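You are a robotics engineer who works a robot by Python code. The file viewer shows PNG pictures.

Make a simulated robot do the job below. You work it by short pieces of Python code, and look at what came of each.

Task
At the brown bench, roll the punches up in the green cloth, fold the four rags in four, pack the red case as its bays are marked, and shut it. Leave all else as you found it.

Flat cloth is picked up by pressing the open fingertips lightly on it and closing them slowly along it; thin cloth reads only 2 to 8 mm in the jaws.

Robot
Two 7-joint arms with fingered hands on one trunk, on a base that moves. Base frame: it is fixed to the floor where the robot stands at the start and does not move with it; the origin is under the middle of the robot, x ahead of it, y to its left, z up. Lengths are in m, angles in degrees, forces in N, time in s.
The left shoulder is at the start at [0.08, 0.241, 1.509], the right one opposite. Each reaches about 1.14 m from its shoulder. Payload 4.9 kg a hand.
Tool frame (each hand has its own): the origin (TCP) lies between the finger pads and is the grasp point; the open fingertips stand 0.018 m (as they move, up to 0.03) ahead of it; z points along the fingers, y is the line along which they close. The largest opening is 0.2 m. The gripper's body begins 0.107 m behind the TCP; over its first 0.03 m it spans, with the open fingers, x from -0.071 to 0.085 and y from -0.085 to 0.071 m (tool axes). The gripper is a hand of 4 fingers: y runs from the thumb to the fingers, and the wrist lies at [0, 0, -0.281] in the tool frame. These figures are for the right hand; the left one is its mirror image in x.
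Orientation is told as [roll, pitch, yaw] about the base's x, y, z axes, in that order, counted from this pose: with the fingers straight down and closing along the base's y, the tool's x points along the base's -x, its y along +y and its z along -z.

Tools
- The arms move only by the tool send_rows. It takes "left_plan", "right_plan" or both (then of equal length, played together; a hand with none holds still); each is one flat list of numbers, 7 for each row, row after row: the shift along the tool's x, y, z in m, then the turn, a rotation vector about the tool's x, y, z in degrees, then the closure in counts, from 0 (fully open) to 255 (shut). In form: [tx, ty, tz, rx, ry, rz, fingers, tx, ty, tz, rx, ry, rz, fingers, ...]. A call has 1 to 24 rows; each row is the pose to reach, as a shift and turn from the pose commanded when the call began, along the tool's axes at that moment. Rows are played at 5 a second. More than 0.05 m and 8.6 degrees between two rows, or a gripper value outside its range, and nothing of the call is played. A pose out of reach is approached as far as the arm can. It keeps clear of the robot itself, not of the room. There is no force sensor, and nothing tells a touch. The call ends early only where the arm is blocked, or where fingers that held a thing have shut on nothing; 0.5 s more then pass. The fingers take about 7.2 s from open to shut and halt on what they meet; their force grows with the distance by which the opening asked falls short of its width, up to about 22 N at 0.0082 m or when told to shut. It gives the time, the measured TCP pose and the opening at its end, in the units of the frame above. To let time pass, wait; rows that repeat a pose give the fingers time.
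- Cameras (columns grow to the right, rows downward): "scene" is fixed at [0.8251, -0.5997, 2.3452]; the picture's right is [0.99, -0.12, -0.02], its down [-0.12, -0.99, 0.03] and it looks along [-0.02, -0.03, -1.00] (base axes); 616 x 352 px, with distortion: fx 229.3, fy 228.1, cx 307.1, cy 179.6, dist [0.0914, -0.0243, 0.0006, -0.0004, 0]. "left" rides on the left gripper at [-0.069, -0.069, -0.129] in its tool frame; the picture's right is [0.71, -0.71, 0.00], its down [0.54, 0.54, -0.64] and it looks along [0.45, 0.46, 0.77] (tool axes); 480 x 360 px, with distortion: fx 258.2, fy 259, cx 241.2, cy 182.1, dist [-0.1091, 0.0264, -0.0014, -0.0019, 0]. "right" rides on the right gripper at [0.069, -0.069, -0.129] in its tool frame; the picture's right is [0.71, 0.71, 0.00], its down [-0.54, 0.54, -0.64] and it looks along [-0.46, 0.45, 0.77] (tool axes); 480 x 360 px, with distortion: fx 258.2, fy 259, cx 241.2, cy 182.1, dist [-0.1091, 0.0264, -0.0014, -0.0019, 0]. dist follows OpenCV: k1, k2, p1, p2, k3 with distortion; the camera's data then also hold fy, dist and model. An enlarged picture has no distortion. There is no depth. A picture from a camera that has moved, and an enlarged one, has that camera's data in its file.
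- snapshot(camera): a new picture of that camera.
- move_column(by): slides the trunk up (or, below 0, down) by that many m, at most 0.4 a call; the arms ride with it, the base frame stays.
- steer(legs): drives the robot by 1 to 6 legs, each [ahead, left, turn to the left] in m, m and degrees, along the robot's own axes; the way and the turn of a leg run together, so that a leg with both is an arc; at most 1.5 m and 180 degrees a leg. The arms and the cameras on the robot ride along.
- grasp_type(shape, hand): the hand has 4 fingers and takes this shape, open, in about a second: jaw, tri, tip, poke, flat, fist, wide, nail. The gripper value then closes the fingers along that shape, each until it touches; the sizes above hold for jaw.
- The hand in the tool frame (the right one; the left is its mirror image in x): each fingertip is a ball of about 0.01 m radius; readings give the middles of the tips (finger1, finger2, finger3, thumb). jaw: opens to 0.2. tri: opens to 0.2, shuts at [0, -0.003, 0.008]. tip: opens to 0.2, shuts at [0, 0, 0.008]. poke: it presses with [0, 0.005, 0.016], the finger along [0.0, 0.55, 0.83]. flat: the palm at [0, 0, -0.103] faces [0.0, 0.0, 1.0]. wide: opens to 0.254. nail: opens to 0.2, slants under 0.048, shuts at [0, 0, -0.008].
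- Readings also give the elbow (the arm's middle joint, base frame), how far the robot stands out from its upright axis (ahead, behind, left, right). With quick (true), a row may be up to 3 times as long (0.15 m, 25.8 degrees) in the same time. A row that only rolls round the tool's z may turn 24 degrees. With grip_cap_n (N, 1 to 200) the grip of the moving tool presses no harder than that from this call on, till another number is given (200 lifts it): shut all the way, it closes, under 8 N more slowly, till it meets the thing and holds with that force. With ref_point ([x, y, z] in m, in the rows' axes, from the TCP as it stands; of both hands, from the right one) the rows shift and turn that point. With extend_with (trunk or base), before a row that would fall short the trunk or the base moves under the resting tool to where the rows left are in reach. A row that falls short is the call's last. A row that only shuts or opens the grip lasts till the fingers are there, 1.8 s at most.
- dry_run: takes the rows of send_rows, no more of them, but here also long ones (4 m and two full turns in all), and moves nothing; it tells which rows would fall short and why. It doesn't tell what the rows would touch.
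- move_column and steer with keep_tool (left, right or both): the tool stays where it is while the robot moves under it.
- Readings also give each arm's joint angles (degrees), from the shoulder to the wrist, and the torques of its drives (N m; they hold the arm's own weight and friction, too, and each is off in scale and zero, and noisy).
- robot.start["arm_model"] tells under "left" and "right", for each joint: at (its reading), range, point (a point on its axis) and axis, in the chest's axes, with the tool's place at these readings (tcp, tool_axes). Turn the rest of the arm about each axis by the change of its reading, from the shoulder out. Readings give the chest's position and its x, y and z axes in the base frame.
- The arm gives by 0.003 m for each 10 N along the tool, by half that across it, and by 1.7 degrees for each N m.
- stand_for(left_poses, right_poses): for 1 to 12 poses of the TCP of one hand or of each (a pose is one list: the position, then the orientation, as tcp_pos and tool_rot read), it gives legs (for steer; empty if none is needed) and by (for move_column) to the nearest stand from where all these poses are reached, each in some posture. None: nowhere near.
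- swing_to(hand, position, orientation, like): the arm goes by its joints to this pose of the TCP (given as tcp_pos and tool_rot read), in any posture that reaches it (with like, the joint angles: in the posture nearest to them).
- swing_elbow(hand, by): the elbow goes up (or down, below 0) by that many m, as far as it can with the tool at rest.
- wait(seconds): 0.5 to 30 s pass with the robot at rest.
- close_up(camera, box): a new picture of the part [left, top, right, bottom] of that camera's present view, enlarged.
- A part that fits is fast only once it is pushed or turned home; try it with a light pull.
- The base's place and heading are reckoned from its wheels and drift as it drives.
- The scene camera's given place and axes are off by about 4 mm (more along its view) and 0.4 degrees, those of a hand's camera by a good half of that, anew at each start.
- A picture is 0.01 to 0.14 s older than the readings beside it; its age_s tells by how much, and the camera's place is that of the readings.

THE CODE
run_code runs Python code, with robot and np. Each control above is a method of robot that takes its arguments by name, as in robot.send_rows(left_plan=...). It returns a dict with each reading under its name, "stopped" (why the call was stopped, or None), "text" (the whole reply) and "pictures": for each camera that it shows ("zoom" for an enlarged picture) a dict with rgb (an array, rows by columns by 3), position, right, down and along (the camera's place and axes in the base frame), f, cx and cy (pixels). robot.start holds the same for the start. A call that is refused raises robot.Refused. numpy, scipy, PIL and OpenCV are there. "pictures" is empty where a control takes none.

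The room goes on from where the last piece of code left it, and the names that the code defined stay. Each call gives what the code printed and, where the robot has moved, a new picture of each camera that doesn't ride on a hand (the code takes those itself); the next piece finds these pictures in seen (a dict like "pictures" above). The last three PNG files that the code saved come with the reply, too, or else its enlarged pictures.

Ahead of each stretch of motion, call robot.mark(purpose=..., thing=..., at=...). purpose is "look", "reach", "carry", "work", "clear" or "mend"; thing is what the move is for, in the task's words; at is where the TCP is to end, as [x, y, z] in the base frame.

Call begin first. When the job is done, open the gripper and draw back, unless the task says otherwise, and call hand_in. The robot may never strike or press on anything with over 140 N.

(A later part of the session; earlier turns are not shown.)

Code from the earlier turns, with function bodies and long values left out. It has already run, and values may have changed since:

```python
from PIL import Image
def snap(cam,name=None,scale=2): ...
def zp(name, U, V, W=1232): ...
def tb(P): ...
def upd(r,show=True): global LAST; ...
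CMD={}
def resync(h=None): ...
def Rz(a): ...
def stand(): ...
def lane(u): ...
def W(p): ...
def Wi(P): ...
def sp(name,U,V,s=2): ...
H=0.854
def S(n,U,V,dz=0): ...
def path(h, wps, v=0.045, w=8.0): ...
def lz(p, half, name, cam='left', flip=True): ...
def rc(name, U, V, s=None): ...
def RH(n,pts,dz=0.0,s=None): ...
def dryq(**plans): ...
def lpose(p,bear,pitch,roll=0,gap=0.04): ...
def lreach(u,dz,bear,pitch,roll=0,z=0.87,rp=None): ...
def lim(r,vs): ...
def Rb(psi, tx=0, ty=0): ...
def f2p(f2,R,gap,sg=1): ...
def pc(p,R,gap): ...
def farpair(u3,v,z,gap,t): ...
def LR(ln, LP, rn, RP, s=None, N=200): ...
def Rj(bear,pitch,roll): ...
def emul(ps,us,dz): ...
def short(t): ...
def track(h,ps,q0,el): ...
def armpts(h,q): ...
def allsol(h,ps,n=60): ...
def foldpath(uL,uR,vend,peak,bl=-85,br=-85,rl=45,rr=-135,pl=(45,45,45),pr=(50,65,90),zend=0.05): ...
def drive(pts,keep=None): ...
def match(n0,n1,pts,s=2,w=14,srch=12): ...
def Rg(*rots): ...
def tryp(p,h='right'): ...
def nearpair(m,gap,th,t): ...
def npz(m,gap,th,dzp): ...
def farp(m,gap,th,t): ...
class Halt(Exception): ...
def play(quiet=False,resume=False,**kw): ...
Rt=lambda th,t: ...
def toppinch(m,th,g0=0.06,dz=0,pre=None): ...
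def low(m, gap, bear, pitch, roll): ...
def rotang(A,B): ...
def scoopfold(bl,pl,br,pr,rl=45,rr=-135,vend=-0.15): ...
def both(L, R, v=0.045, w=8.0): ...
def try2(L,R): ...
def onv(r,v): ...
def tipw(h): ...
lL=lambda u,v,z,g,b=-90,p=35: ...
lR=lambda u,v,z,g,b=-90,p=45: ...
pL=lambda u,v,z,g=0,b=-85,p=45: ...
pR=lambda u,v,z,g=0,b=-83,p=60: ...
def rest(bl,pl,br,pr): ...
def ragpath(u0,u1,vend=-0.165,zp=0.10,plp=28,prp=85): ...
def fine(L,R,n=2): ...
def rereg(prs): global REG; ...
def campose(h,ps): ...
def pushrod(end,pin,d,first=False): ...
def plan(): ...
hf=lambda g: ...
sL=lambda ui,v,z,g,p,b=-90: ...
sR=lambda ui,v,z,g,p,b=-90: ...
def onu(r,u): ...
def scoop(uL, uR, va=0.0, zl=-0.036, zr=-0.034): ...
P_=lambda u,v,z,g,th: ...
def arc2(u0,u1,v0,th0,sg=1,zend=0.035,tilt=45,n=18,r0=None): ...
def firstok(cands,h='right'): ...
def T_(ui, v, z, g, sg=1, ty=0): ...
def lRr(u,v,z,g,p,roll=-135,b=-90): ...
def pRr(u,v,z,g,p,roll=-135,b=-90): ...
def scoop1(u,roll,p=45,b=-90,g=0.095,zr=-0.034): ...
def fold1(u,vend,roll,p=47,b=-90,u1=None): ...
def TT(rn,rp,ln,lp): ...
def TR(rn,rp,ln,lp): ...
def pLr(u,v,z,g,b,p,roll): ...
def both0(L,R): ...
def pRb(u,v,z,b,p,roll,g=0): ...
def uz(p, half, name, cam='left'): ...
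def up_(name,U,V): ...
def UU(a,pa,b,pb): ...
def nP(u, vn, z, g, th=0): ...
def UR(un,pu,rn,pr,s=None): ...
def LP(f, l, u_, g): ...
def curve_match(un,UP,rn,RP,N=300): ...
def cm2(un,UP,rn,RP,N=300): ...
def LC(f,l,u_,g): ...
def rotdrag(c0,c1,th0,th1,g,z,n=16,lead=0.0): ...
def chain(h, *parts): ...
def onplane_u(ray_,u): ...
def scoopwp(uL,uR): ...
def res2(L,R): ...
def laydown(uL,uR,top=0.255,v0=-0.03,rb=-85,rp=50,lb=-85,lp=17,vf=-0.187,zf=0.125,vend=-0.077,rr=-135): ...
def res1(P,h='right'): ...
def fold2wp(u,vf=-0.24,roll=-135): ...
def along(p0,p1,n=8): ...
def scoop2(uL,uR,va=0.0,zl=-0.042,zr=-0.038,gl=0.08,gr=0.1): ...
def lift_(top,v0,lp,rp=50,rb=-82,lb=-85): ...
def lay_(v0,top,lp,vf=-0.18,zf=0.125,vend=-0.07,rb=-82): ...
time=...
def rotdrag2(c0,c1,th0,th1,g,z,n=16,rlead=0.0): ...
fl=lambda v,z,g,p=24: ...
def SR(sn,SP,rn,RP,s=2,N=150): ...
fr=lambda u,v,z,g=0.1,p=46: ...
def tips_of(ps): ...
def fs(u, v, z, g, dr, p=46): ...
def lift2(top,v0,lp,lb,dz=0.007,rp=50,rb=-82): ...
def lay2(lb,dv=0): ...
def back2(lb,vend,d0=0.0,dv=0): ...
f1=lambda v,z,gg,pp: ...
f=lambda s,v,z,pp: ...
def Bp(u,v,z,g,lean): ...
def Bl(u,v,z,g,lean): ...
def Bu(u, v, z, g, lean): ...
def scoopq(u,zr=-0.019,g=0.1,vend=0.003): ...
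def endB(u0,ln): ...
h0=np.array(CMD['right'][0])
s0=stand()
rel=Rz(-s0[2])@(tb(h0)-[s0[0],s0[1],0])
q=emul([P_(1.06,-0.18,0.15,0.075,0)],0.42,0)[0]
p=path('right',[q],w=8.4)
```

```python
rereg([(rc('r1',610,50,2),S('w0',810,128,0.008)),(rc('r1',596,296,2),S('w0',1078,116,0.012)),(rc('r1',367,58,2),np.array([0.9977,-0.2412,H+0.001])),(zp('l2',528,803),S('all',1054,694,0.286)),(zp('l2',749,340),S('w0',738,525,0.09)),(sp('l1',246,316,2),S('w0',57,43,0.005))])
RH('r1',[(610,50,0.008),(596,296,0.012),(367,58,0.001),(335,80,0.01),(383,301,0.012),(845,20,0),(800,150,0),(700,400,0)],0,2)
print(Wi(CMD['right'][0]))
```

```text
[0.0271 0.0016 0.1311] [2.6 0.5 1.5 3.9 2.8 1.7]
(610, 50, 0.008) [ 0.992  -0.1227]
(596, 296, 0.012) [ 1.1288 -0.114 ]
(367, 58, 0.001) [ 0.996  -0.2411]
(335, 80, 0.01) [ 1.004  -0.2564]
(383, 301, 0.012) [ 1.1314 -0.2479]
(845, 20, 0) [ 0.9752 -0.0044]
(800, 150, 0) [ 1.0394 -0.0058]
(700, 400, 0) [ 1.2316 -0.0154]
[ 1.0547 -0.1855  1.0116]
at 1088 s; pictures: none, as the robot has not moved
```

```python
g=0.072;z=0.0084;c0=(1.062,-0.194);c1=(0.95,-0.043)
p=path('right',[(P_(*c0,0.05,g,3.5),3)]);robot.mark(purpose='reach',thing='white rag',at=list(P_(*c0,z,g,3.5)[0]));play(right=p);resync()
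p=path('right',[(P_(*c0,0.018,g,3.5),2),(P_(*c0,z,g,3.5),2)])
p2=rotdrag2(c0,c1,3.5,0,g,z,10)
if tryp(p+p2):
    play(right=p,grip_cap_n=12);print(tipw('right'))
    robot.mark(purpose='carry',thing='white rag',at=list(p2[-1][0]));play(right=p2)
    uz([0.95,-0.03,H],0.14,'l1');snap('right','r1')
```

```text
right t 1089.1 tcp [ 1.0612 -0.1938  0.9125] err [-0.8  0.3  0.5] gap 0.072 q [-45.9, -53.6, 93.3, 79.9, 53.4, -86.5, -60.5]
right t 1090.4 tcp [ 1.0624 -0.1944  0.873 ] err [ 0.4 -0.4  2.6] gap 0.072 q [-47.4, -51.4, 93.0, 75.1, 51.6, -82.8, -62.5]
[[ 1.0282 -0.1636  0.011 ]
 [ 1.0923 -0.16    0.0101]
 [ 1.0977 -0.2239  0.0111]
 [ 1.0324 -0.2284  0.011 ]]
right t 1093.0 tcp [ 0.9515 -0.0441  0.8731] err [ 1.4 -1.3  2.7] gap 0.072 q [-21.3, -43.4, 73.3, 107.3, 40.9, -91.2, -47.7]
at 1093 s; pictures: scene, z_l1.png, s_r1.png
```

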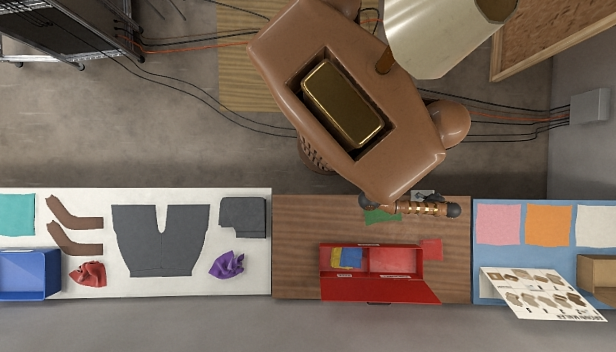

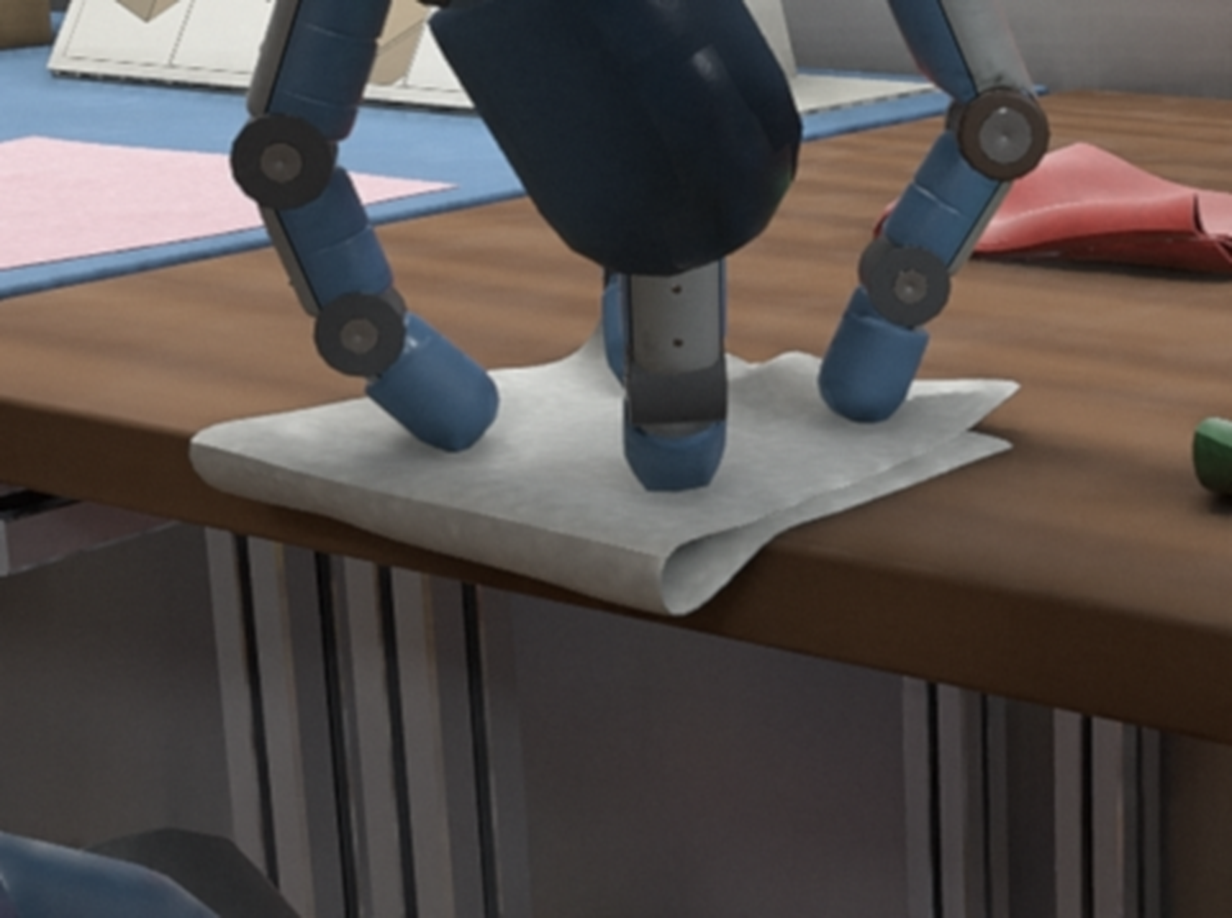

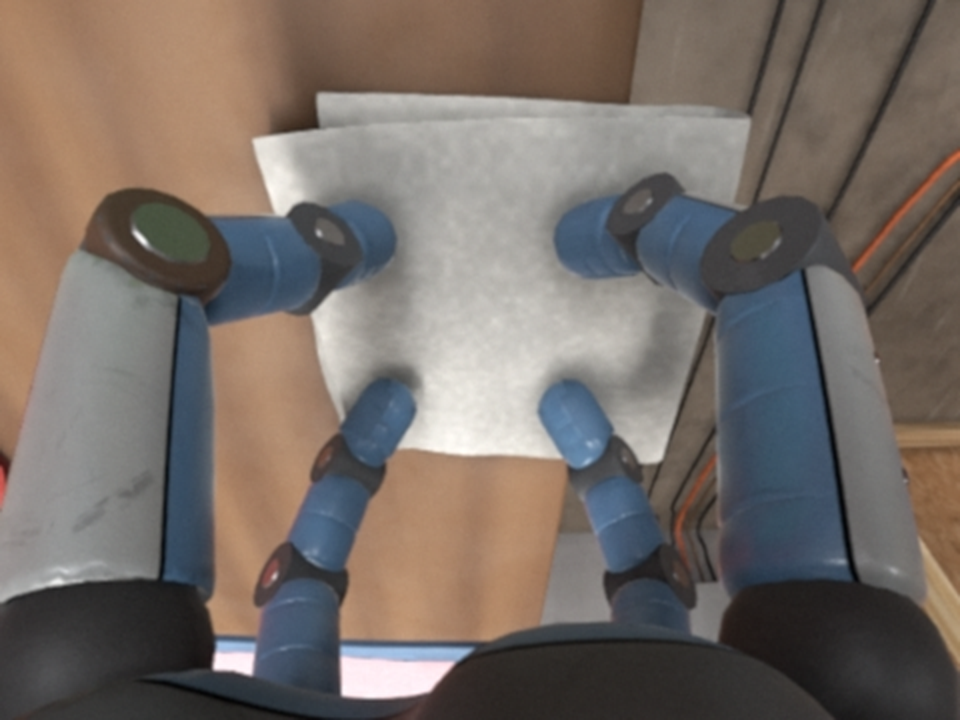

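```python
X=RH('r1',[(641,10),(630,95),(565,470),(541,625)],0,2);va=np.mean([x[1] for x in X[:3]])-0.001;print(va)
UR('l1',(660,558),'r1',(750,117),2)
def scoopq(u,zr=-0.019,g=0.1,vend=0.003,va=0):
    f1=lambda v,z,gg,pp:lRr(u,va+v,z,gg,pp,-135)
    return [pRr(u,0.015,0.07,g-0.01,70),f1(0.068,0.01,g,50),(f1(0.052,zr,g,45),2),(f1(0.012,zr,g-0.004,45),2),(f1(0.012,-0.005,0.066,46),5),(f1(0.0105,0.007,0.038,46),5),(f1(vend,0.0135,0,48),8)]
u=0.952
p=path('right',[(P_(0.95,-0.043,0.05,0.076,0),2)]+scoopq(u,-0.028,0.096,va=max(va,-0.003)))
if tryp(p):
    robot.mark(purpose='reach',thing='white rag',at=list(p[-1][0]));play(right=p,grip_cap_n=12,resume=True)
    snap('right','r1');lz([0.9,-0.1,H],0.3,'w0','scene');print(tipw('right'))
```

```text
(641, 10) [ 0.862  -0.0042]
(630, 95) [ 0.8818 -0.0039]
(565, 470) [ 1.0378 -0.0055]
(541, 625) [ 1.2085 -0.0027]
-0.005513415695826306
[0.8858 0.03   0.0013] 0.0001
right t 1101.1 tcp [ 0.952  -0.0003  0.8775] err [-0.1 -0.6 -0.4] gap 0.0084 q [-32.4, -43.7, 49.8, 114.5, -4.6, -104.8, -17.4]
[[ 0.9414  0.0041  0.0079]
 [ 0.9633  0.0021  0.011 ]
 [ 0.9573 -0.0136  0.0265]
 [ 0.9427 -0.0121  0.0235]]
at 1101 s; pictures: scene, s_r1.png, z_w0.png
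```

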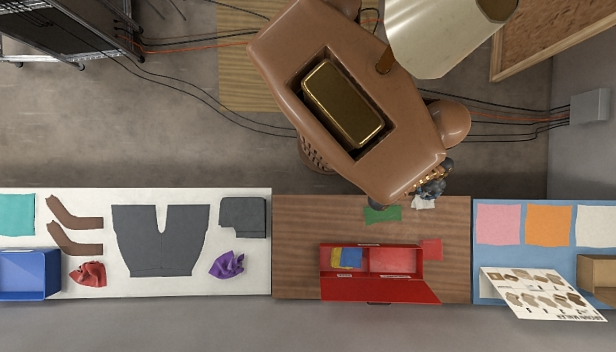

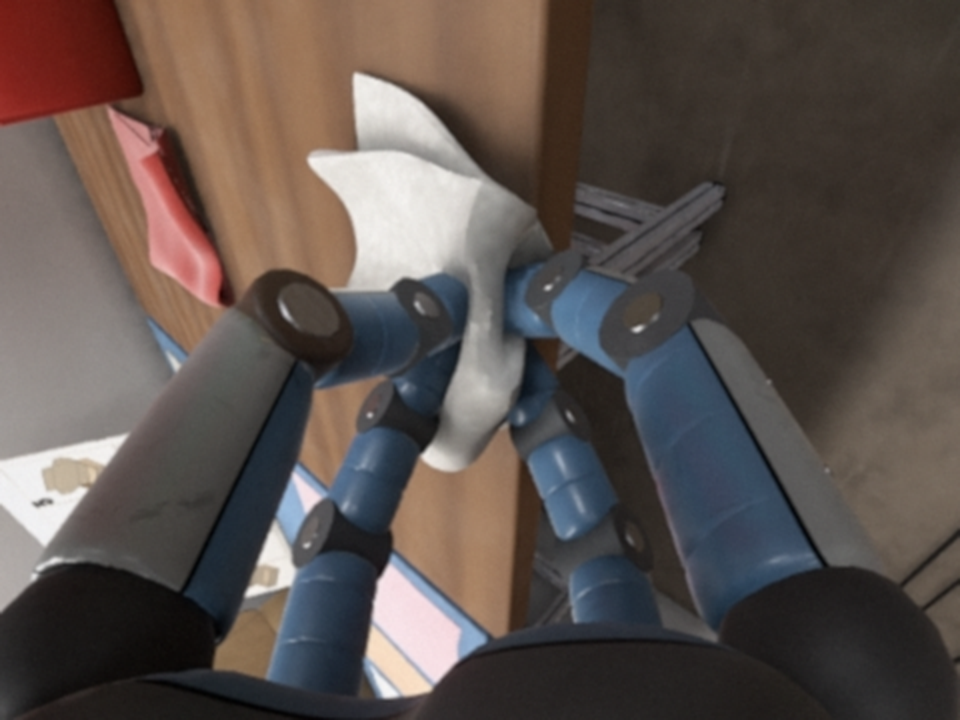

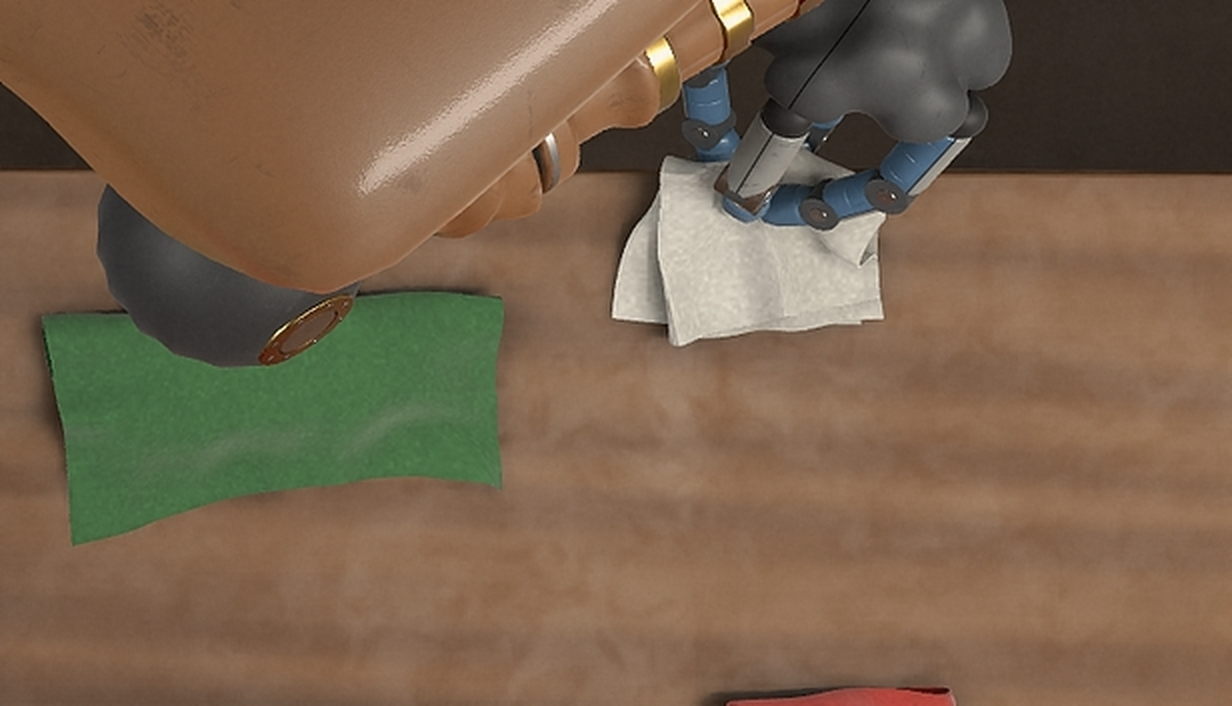

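```python
vb=-0.404
p=path('right',[(pRr(0.952,-0.01,0.07,0,58),2),(pRr(0.94,-0.04,0.145,0,72),3),(pRr(0.82,-0.2,0.22,0,95,-135,-135),7),(Bp(0.7,-0.39,0.21,0,28),7),(Bp(0.68,vb,0.16,0,36),3)])
if tryp(p):
    robot.mark(purpose='carry',thing='white rag',at=list(Bp(0.51,vb,0.06,0,30)[0]));play(right=p,resume=True)
    time.sleep(1.0);snap('right','r1');lz([0.55,-0.38,H+0.05],0.25,'w0','scene');uz([0.68,-0.4,H+0.13],0.12,'l1')
```

```text
right t 1106.1 tcp [ 0.6751 -0.4055  1.0187] err [-0.4 -1.5 -1.8] gap 0.0084 q [-6.9, -47.9, 120.6, 70.8, 74.6, -88.0, -29.0]
at 1106 s; pictures: scene, s_r1.png, z_w0.png, z_l1.png
```

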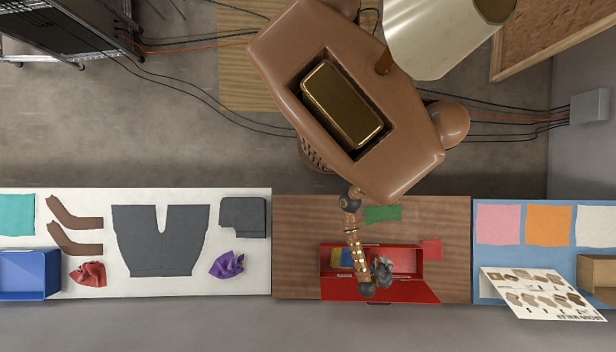

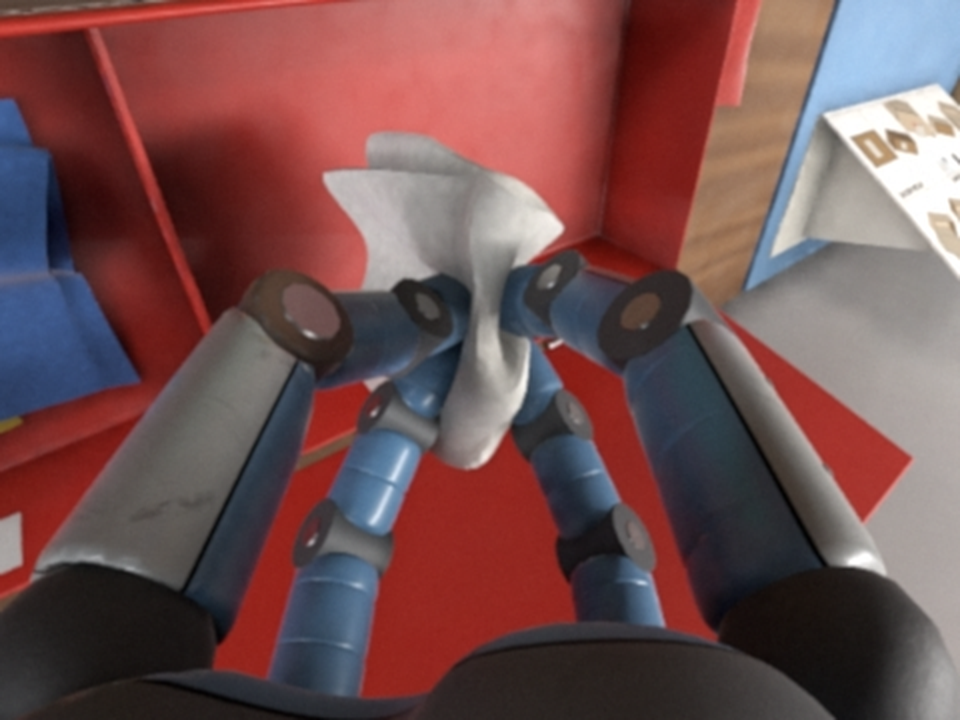

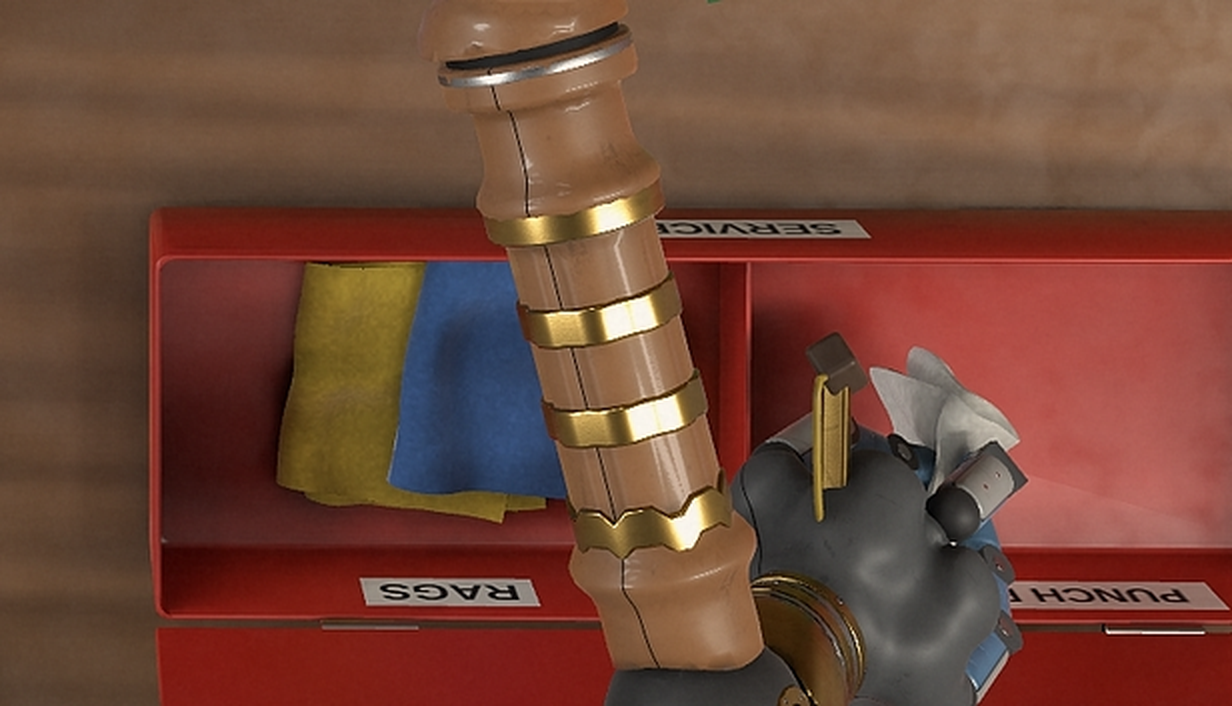

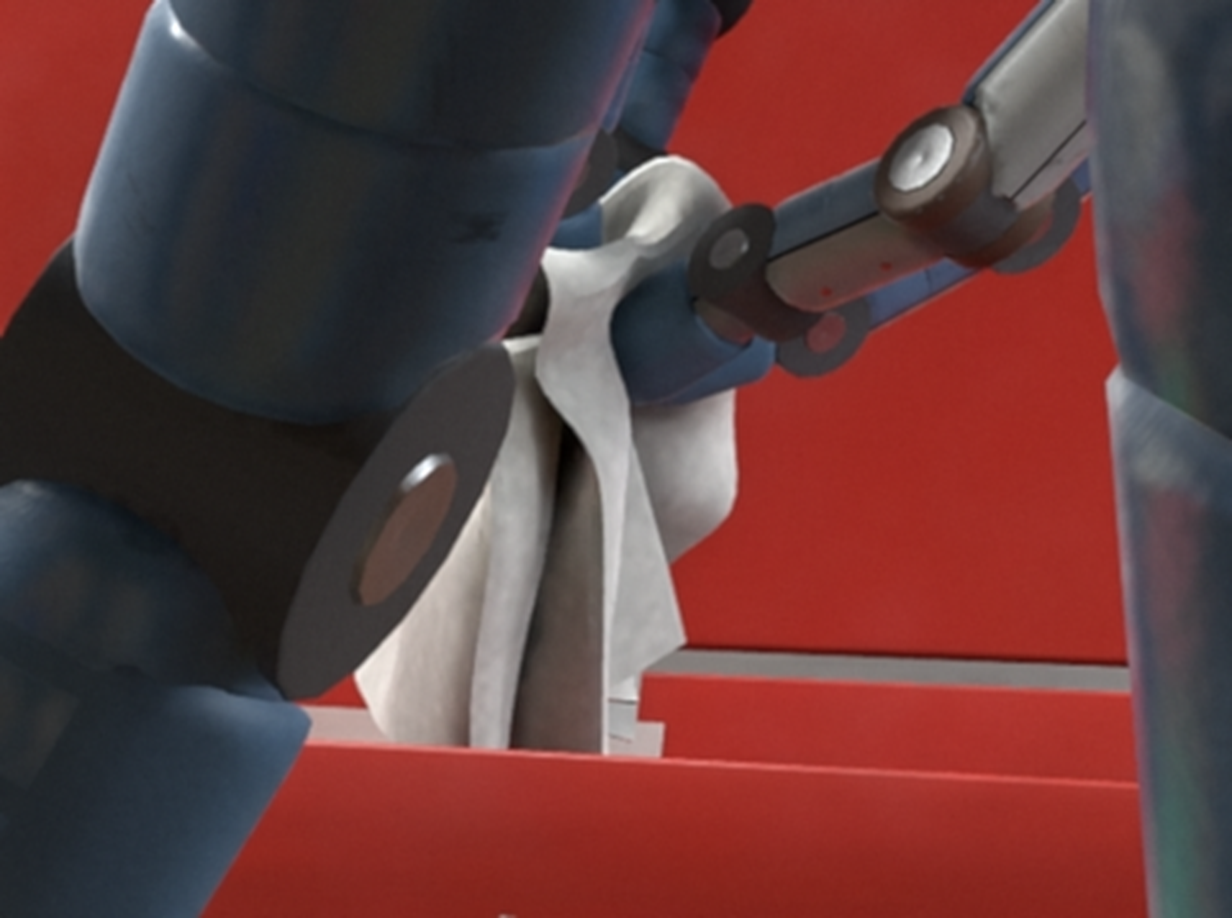

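```python
RH('r1',[(92,30,0.06),(205,325,0.06),(138,381,0.005),(600,236,0.003)],0,2)
p=path('right',[(Bp(0.672,vb,0.112,0,38),2),(Bp(0.61,vb,0.105,0,38),3),(Bp(0.555,vb,0.092,0,36),3)])
if tryp(p):
    play(right=p,resume=True);snap('right','r1');lz([0.55,-0.38,H+0.05],0.25,'w0','scene')
```

```text
(92, 30, 0.06) [ 0.6063 -0.3214]
(205, 325, 0.06) [ 0.6061 -0.4309]
(138, 381, 0.005) [ 0.5658 -0.4816]
(600, 236, 0.003) [ 0.9146 -0.5012]
right t 1109.2 tcp [ 0.5505 -0.4051  0.9517] err [ 0.  -1.1 -0.8] gap 0.0084 q [-4.4, -50.0, 121.8, 53.3, 76.8, -87.6, -47.4]
at 1109 s; pictures: scene, s_r1.png, z_w0.png
```

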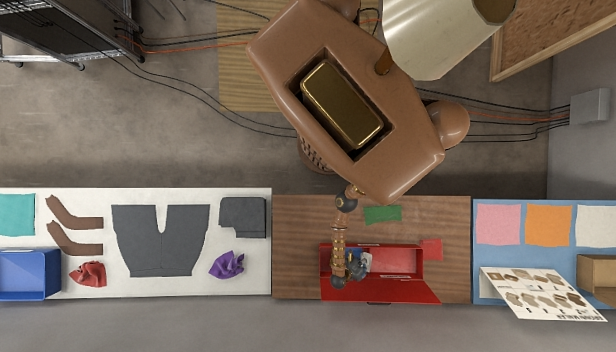

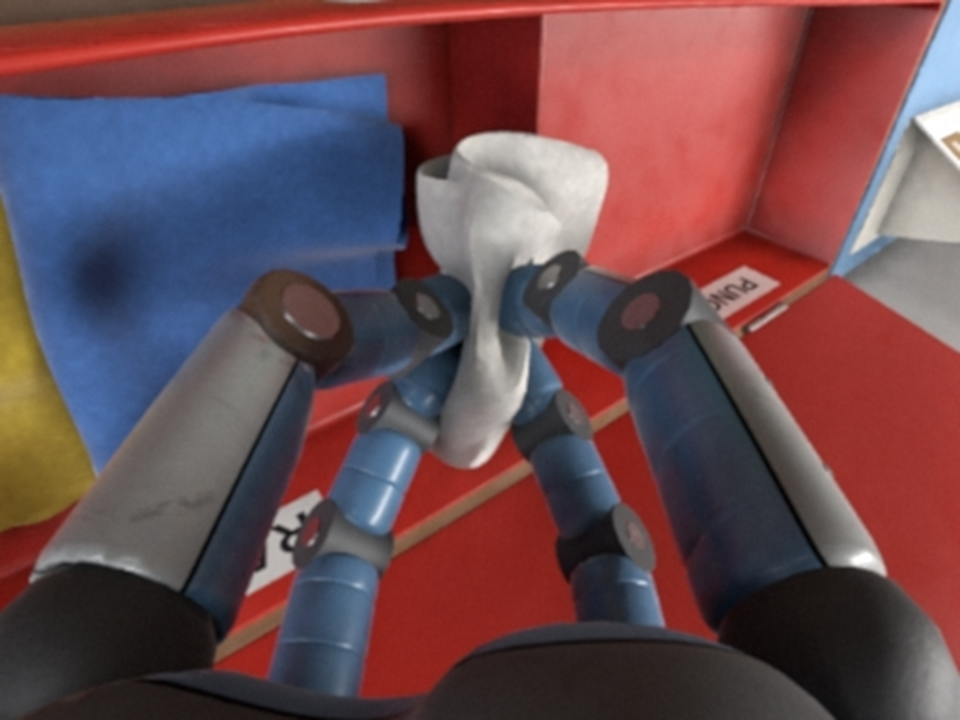

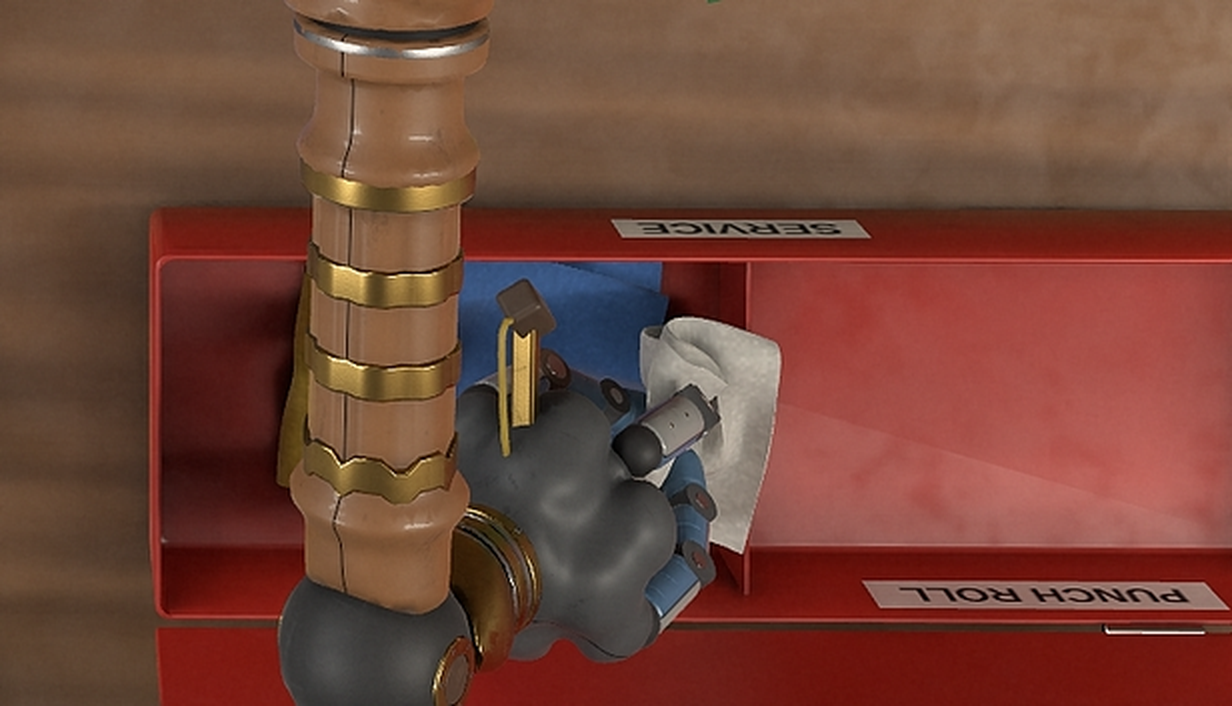

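```python
print(vb, Wi(CMD['right'][0]))
z=lz([0.55,-0.4,H+0.05],0.25,'a',cam='scene')
snap('right','r')
```

```text
-0.404 [ 0.5503 -0.404   0.9525]
at 1109 s; pictures: z_a.png, s_r.png
```

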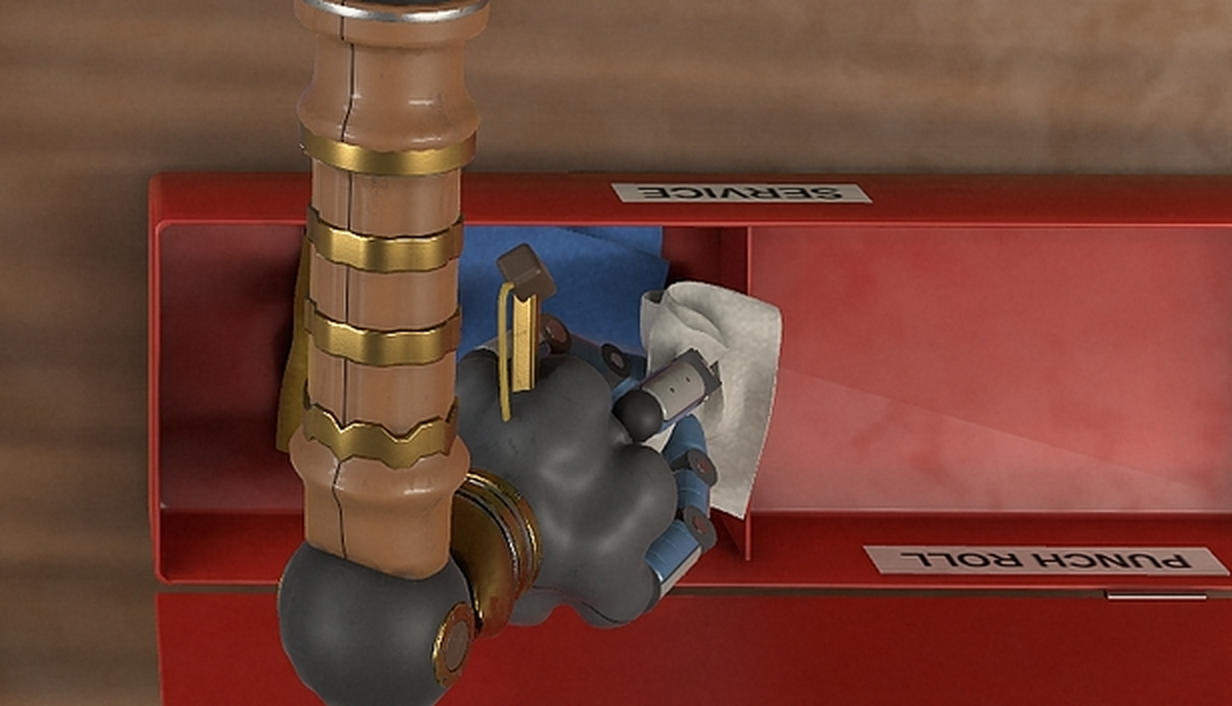

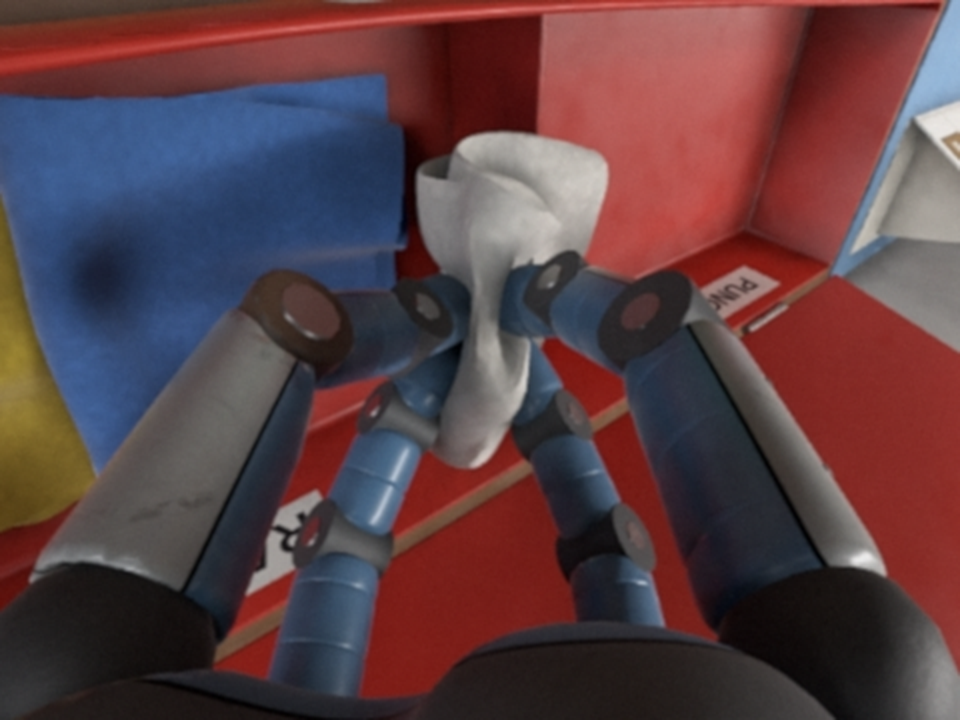

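```python
robot.mark(purpose='carry',thing='white rag into the RAGS bay',at=list(Bp(0.505,vb,0.062,0,30)[0]))
p=path('right',[(Bp(0.52,vb,0.078,0,35),4),(Bp(0.503,vb,0.064,0,32),3)])
if tryp(p):
    play(right=p,resume=True)
z=lz([0.55,-0.4,H+0.05],0.25,'a',cam='scene')
snap('right','r')
```

```text
right t 1111.2 tcp [ 0.4982 -0.4043  0.9237] err [-0.6 -0.3 -1.1] gap 0.0084 q [-4.1, -51.9, 120.4, 46.9, 75.1, -85.7, -52.6]
at 1111 s; pictures: scene, z_a.png, s_r.png
```

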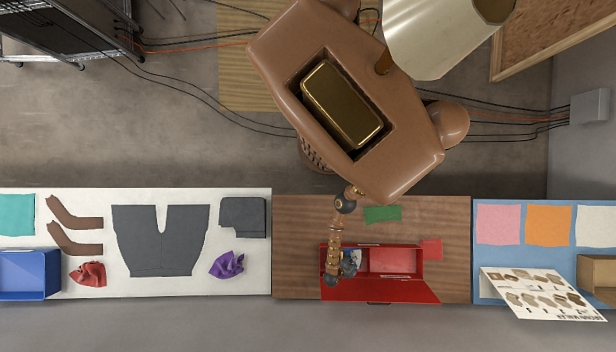

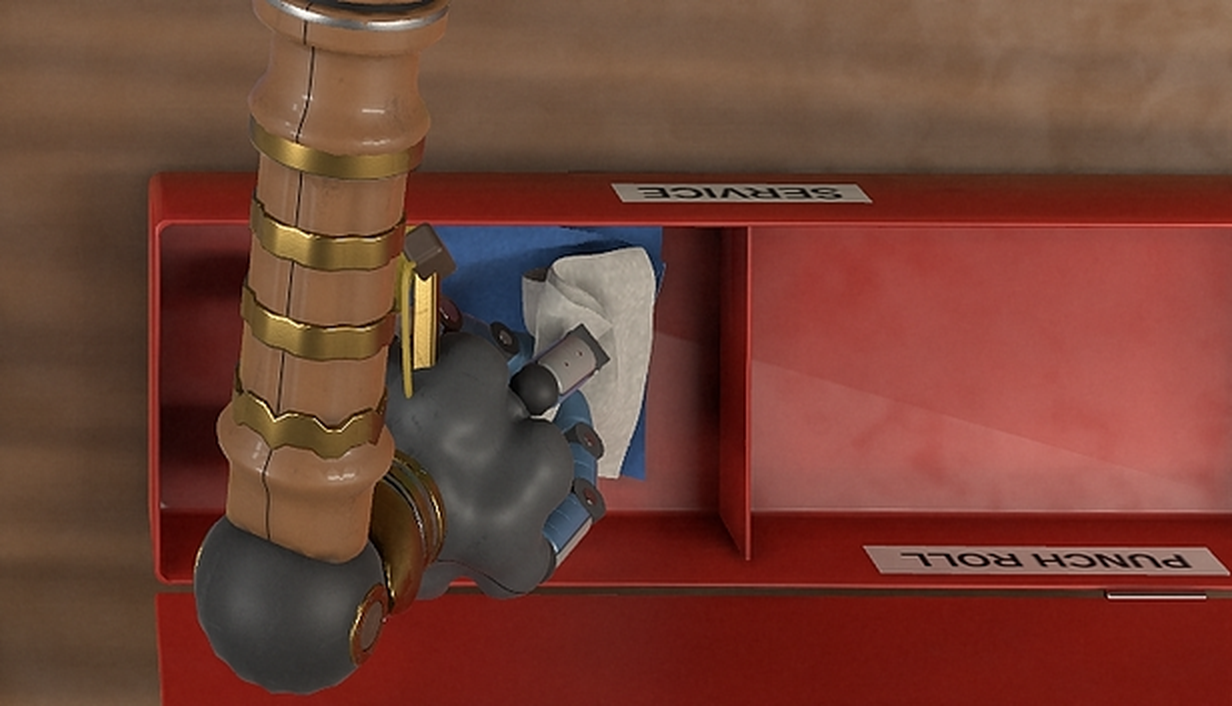

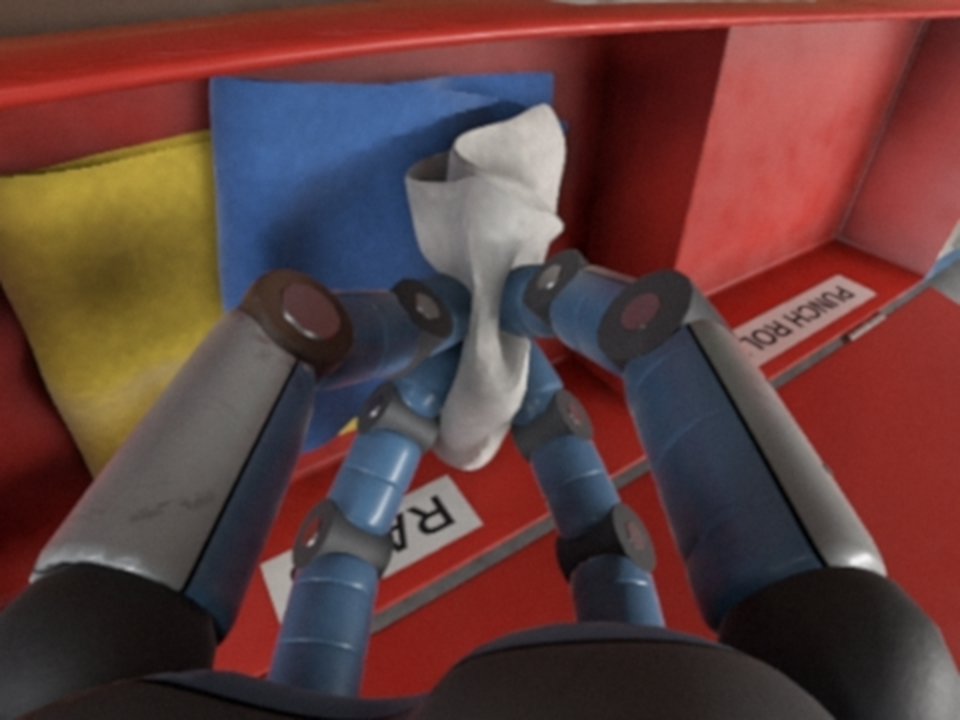

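```python
z=robot.close_up(camera='right',box=[160,30,320,150])['pictures']['zoom']
Image.fromarray(z['rgb']).resize((1232,924),Image.LANCZOS).save('z_rr.png')
z=lz([0.55,-0.4,H+0.05],0.1,'a',cam='scene')
```

```text
at 1111 s; pictures: z_rr.png, z_a.png
```

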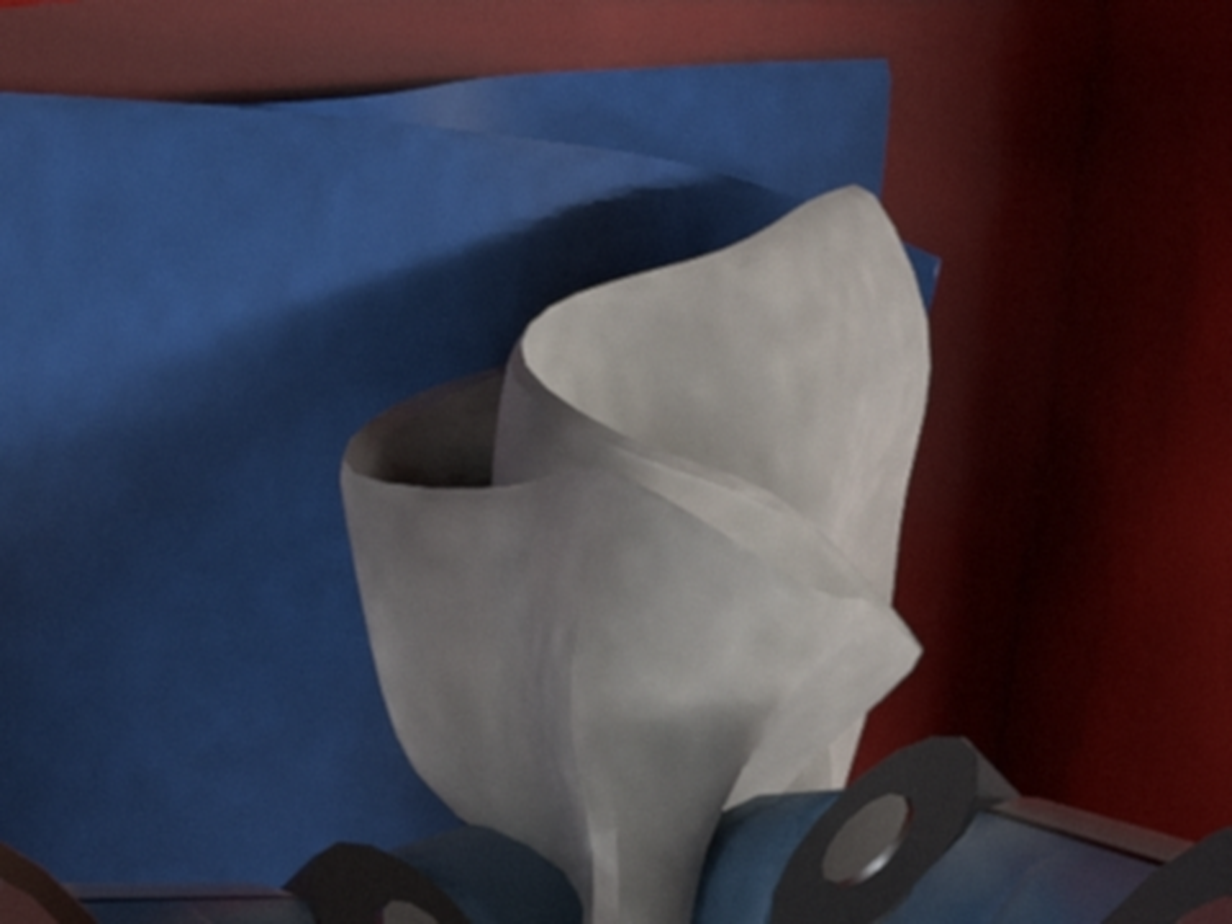

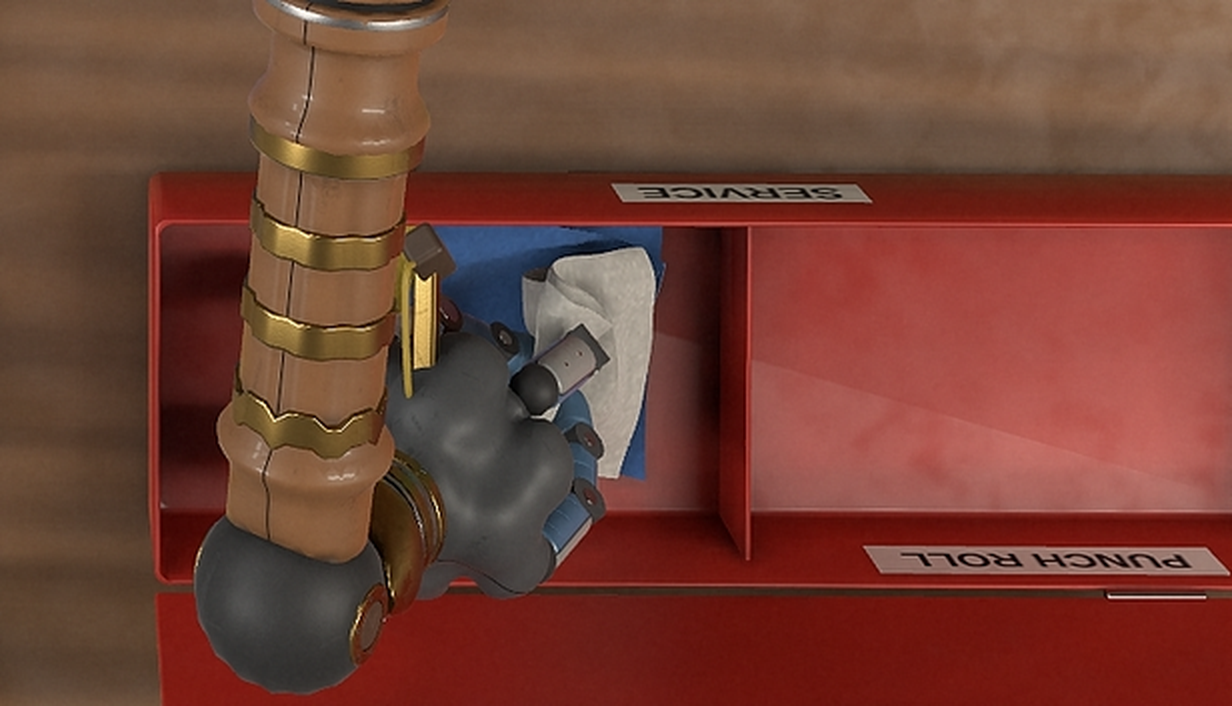

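```python
robot.mark(purpose='carry',thing='white rag into the RAGS bay',at=list(Bp(0.478,vb,0.06,0,36)[0]))
p=path('right',[(Bp(0.478,vb,0.060,0,36),4)])
if tryp(p):
    play(right=p,resume=True)
z=lz([0.55,-0.4,H+0.05],0.25,'a',cam='scene')
snap('right','r')
```

```text
right t 1112.7 tcp [ 0.4732 -0.4048  0.9201] err [-0.2 -0.8 -0.4] gap 0.0084 q [-7.0, -54.7, 123.1, 35.2, 79.6, -86.4, -61.2]
at 1113 s; pictures: scene, z_a.png, s_r.png
```

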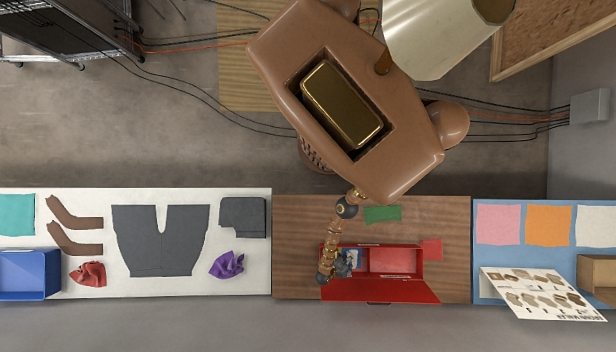

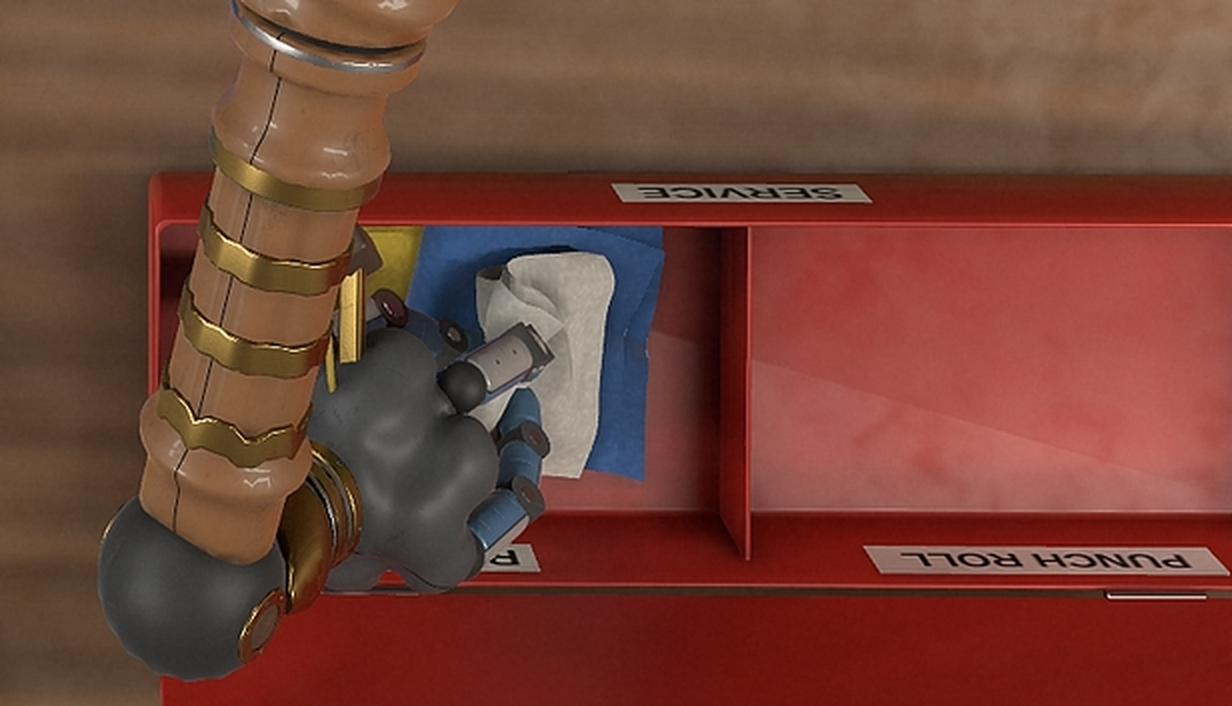

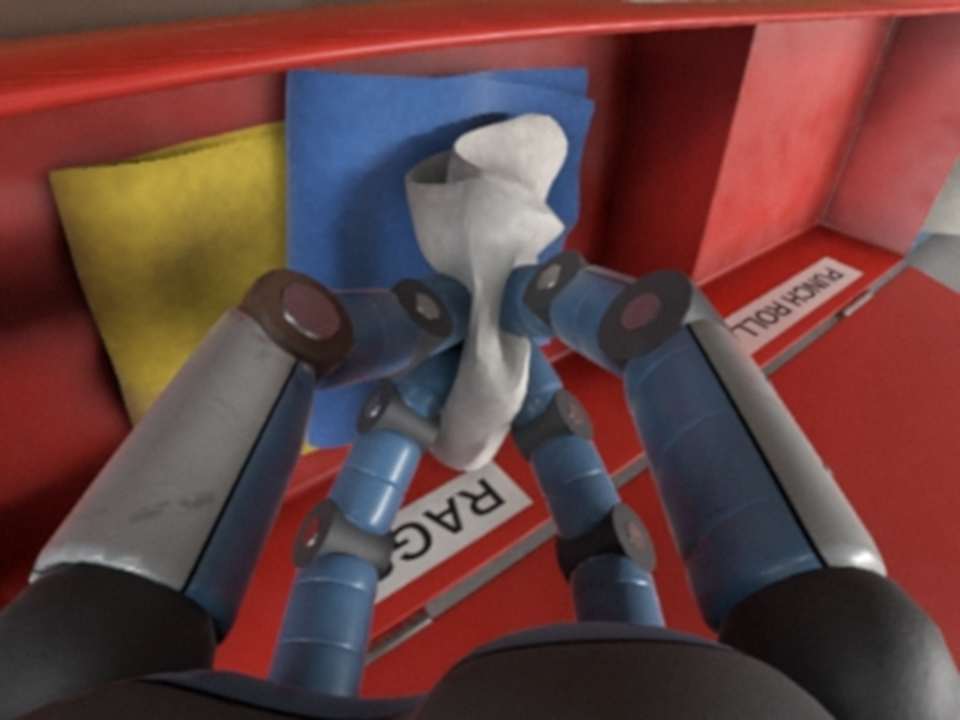

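```python
robot.mark(purpose='clear',thing='white rag',at=list(Bl(0.48,vb,0.064,0.07,7)[0]))
p=path('right',[(Bl(0.483,vb,0.065,0.034,20),5),(Bl(0.481,vb,0.064,0.07,7),6)])
if tryp(p):
    play(right=p,resume=True)
z=lz([0.55,-0.4,H+0.05],0.25,'a',cam='scene')
snap('right','r')
```

```text
right t 1115.4 tcp [ 0.4486 -0.4043  0.9213] err [-0.3 -0.3 -0.8] gap 0.0711 q [-1.2, -53.7, 110.4, 59.3, 56.4, -85.7, -38.1]
at 1115 s; pictures: scene, z_a.png, s_r.png
```

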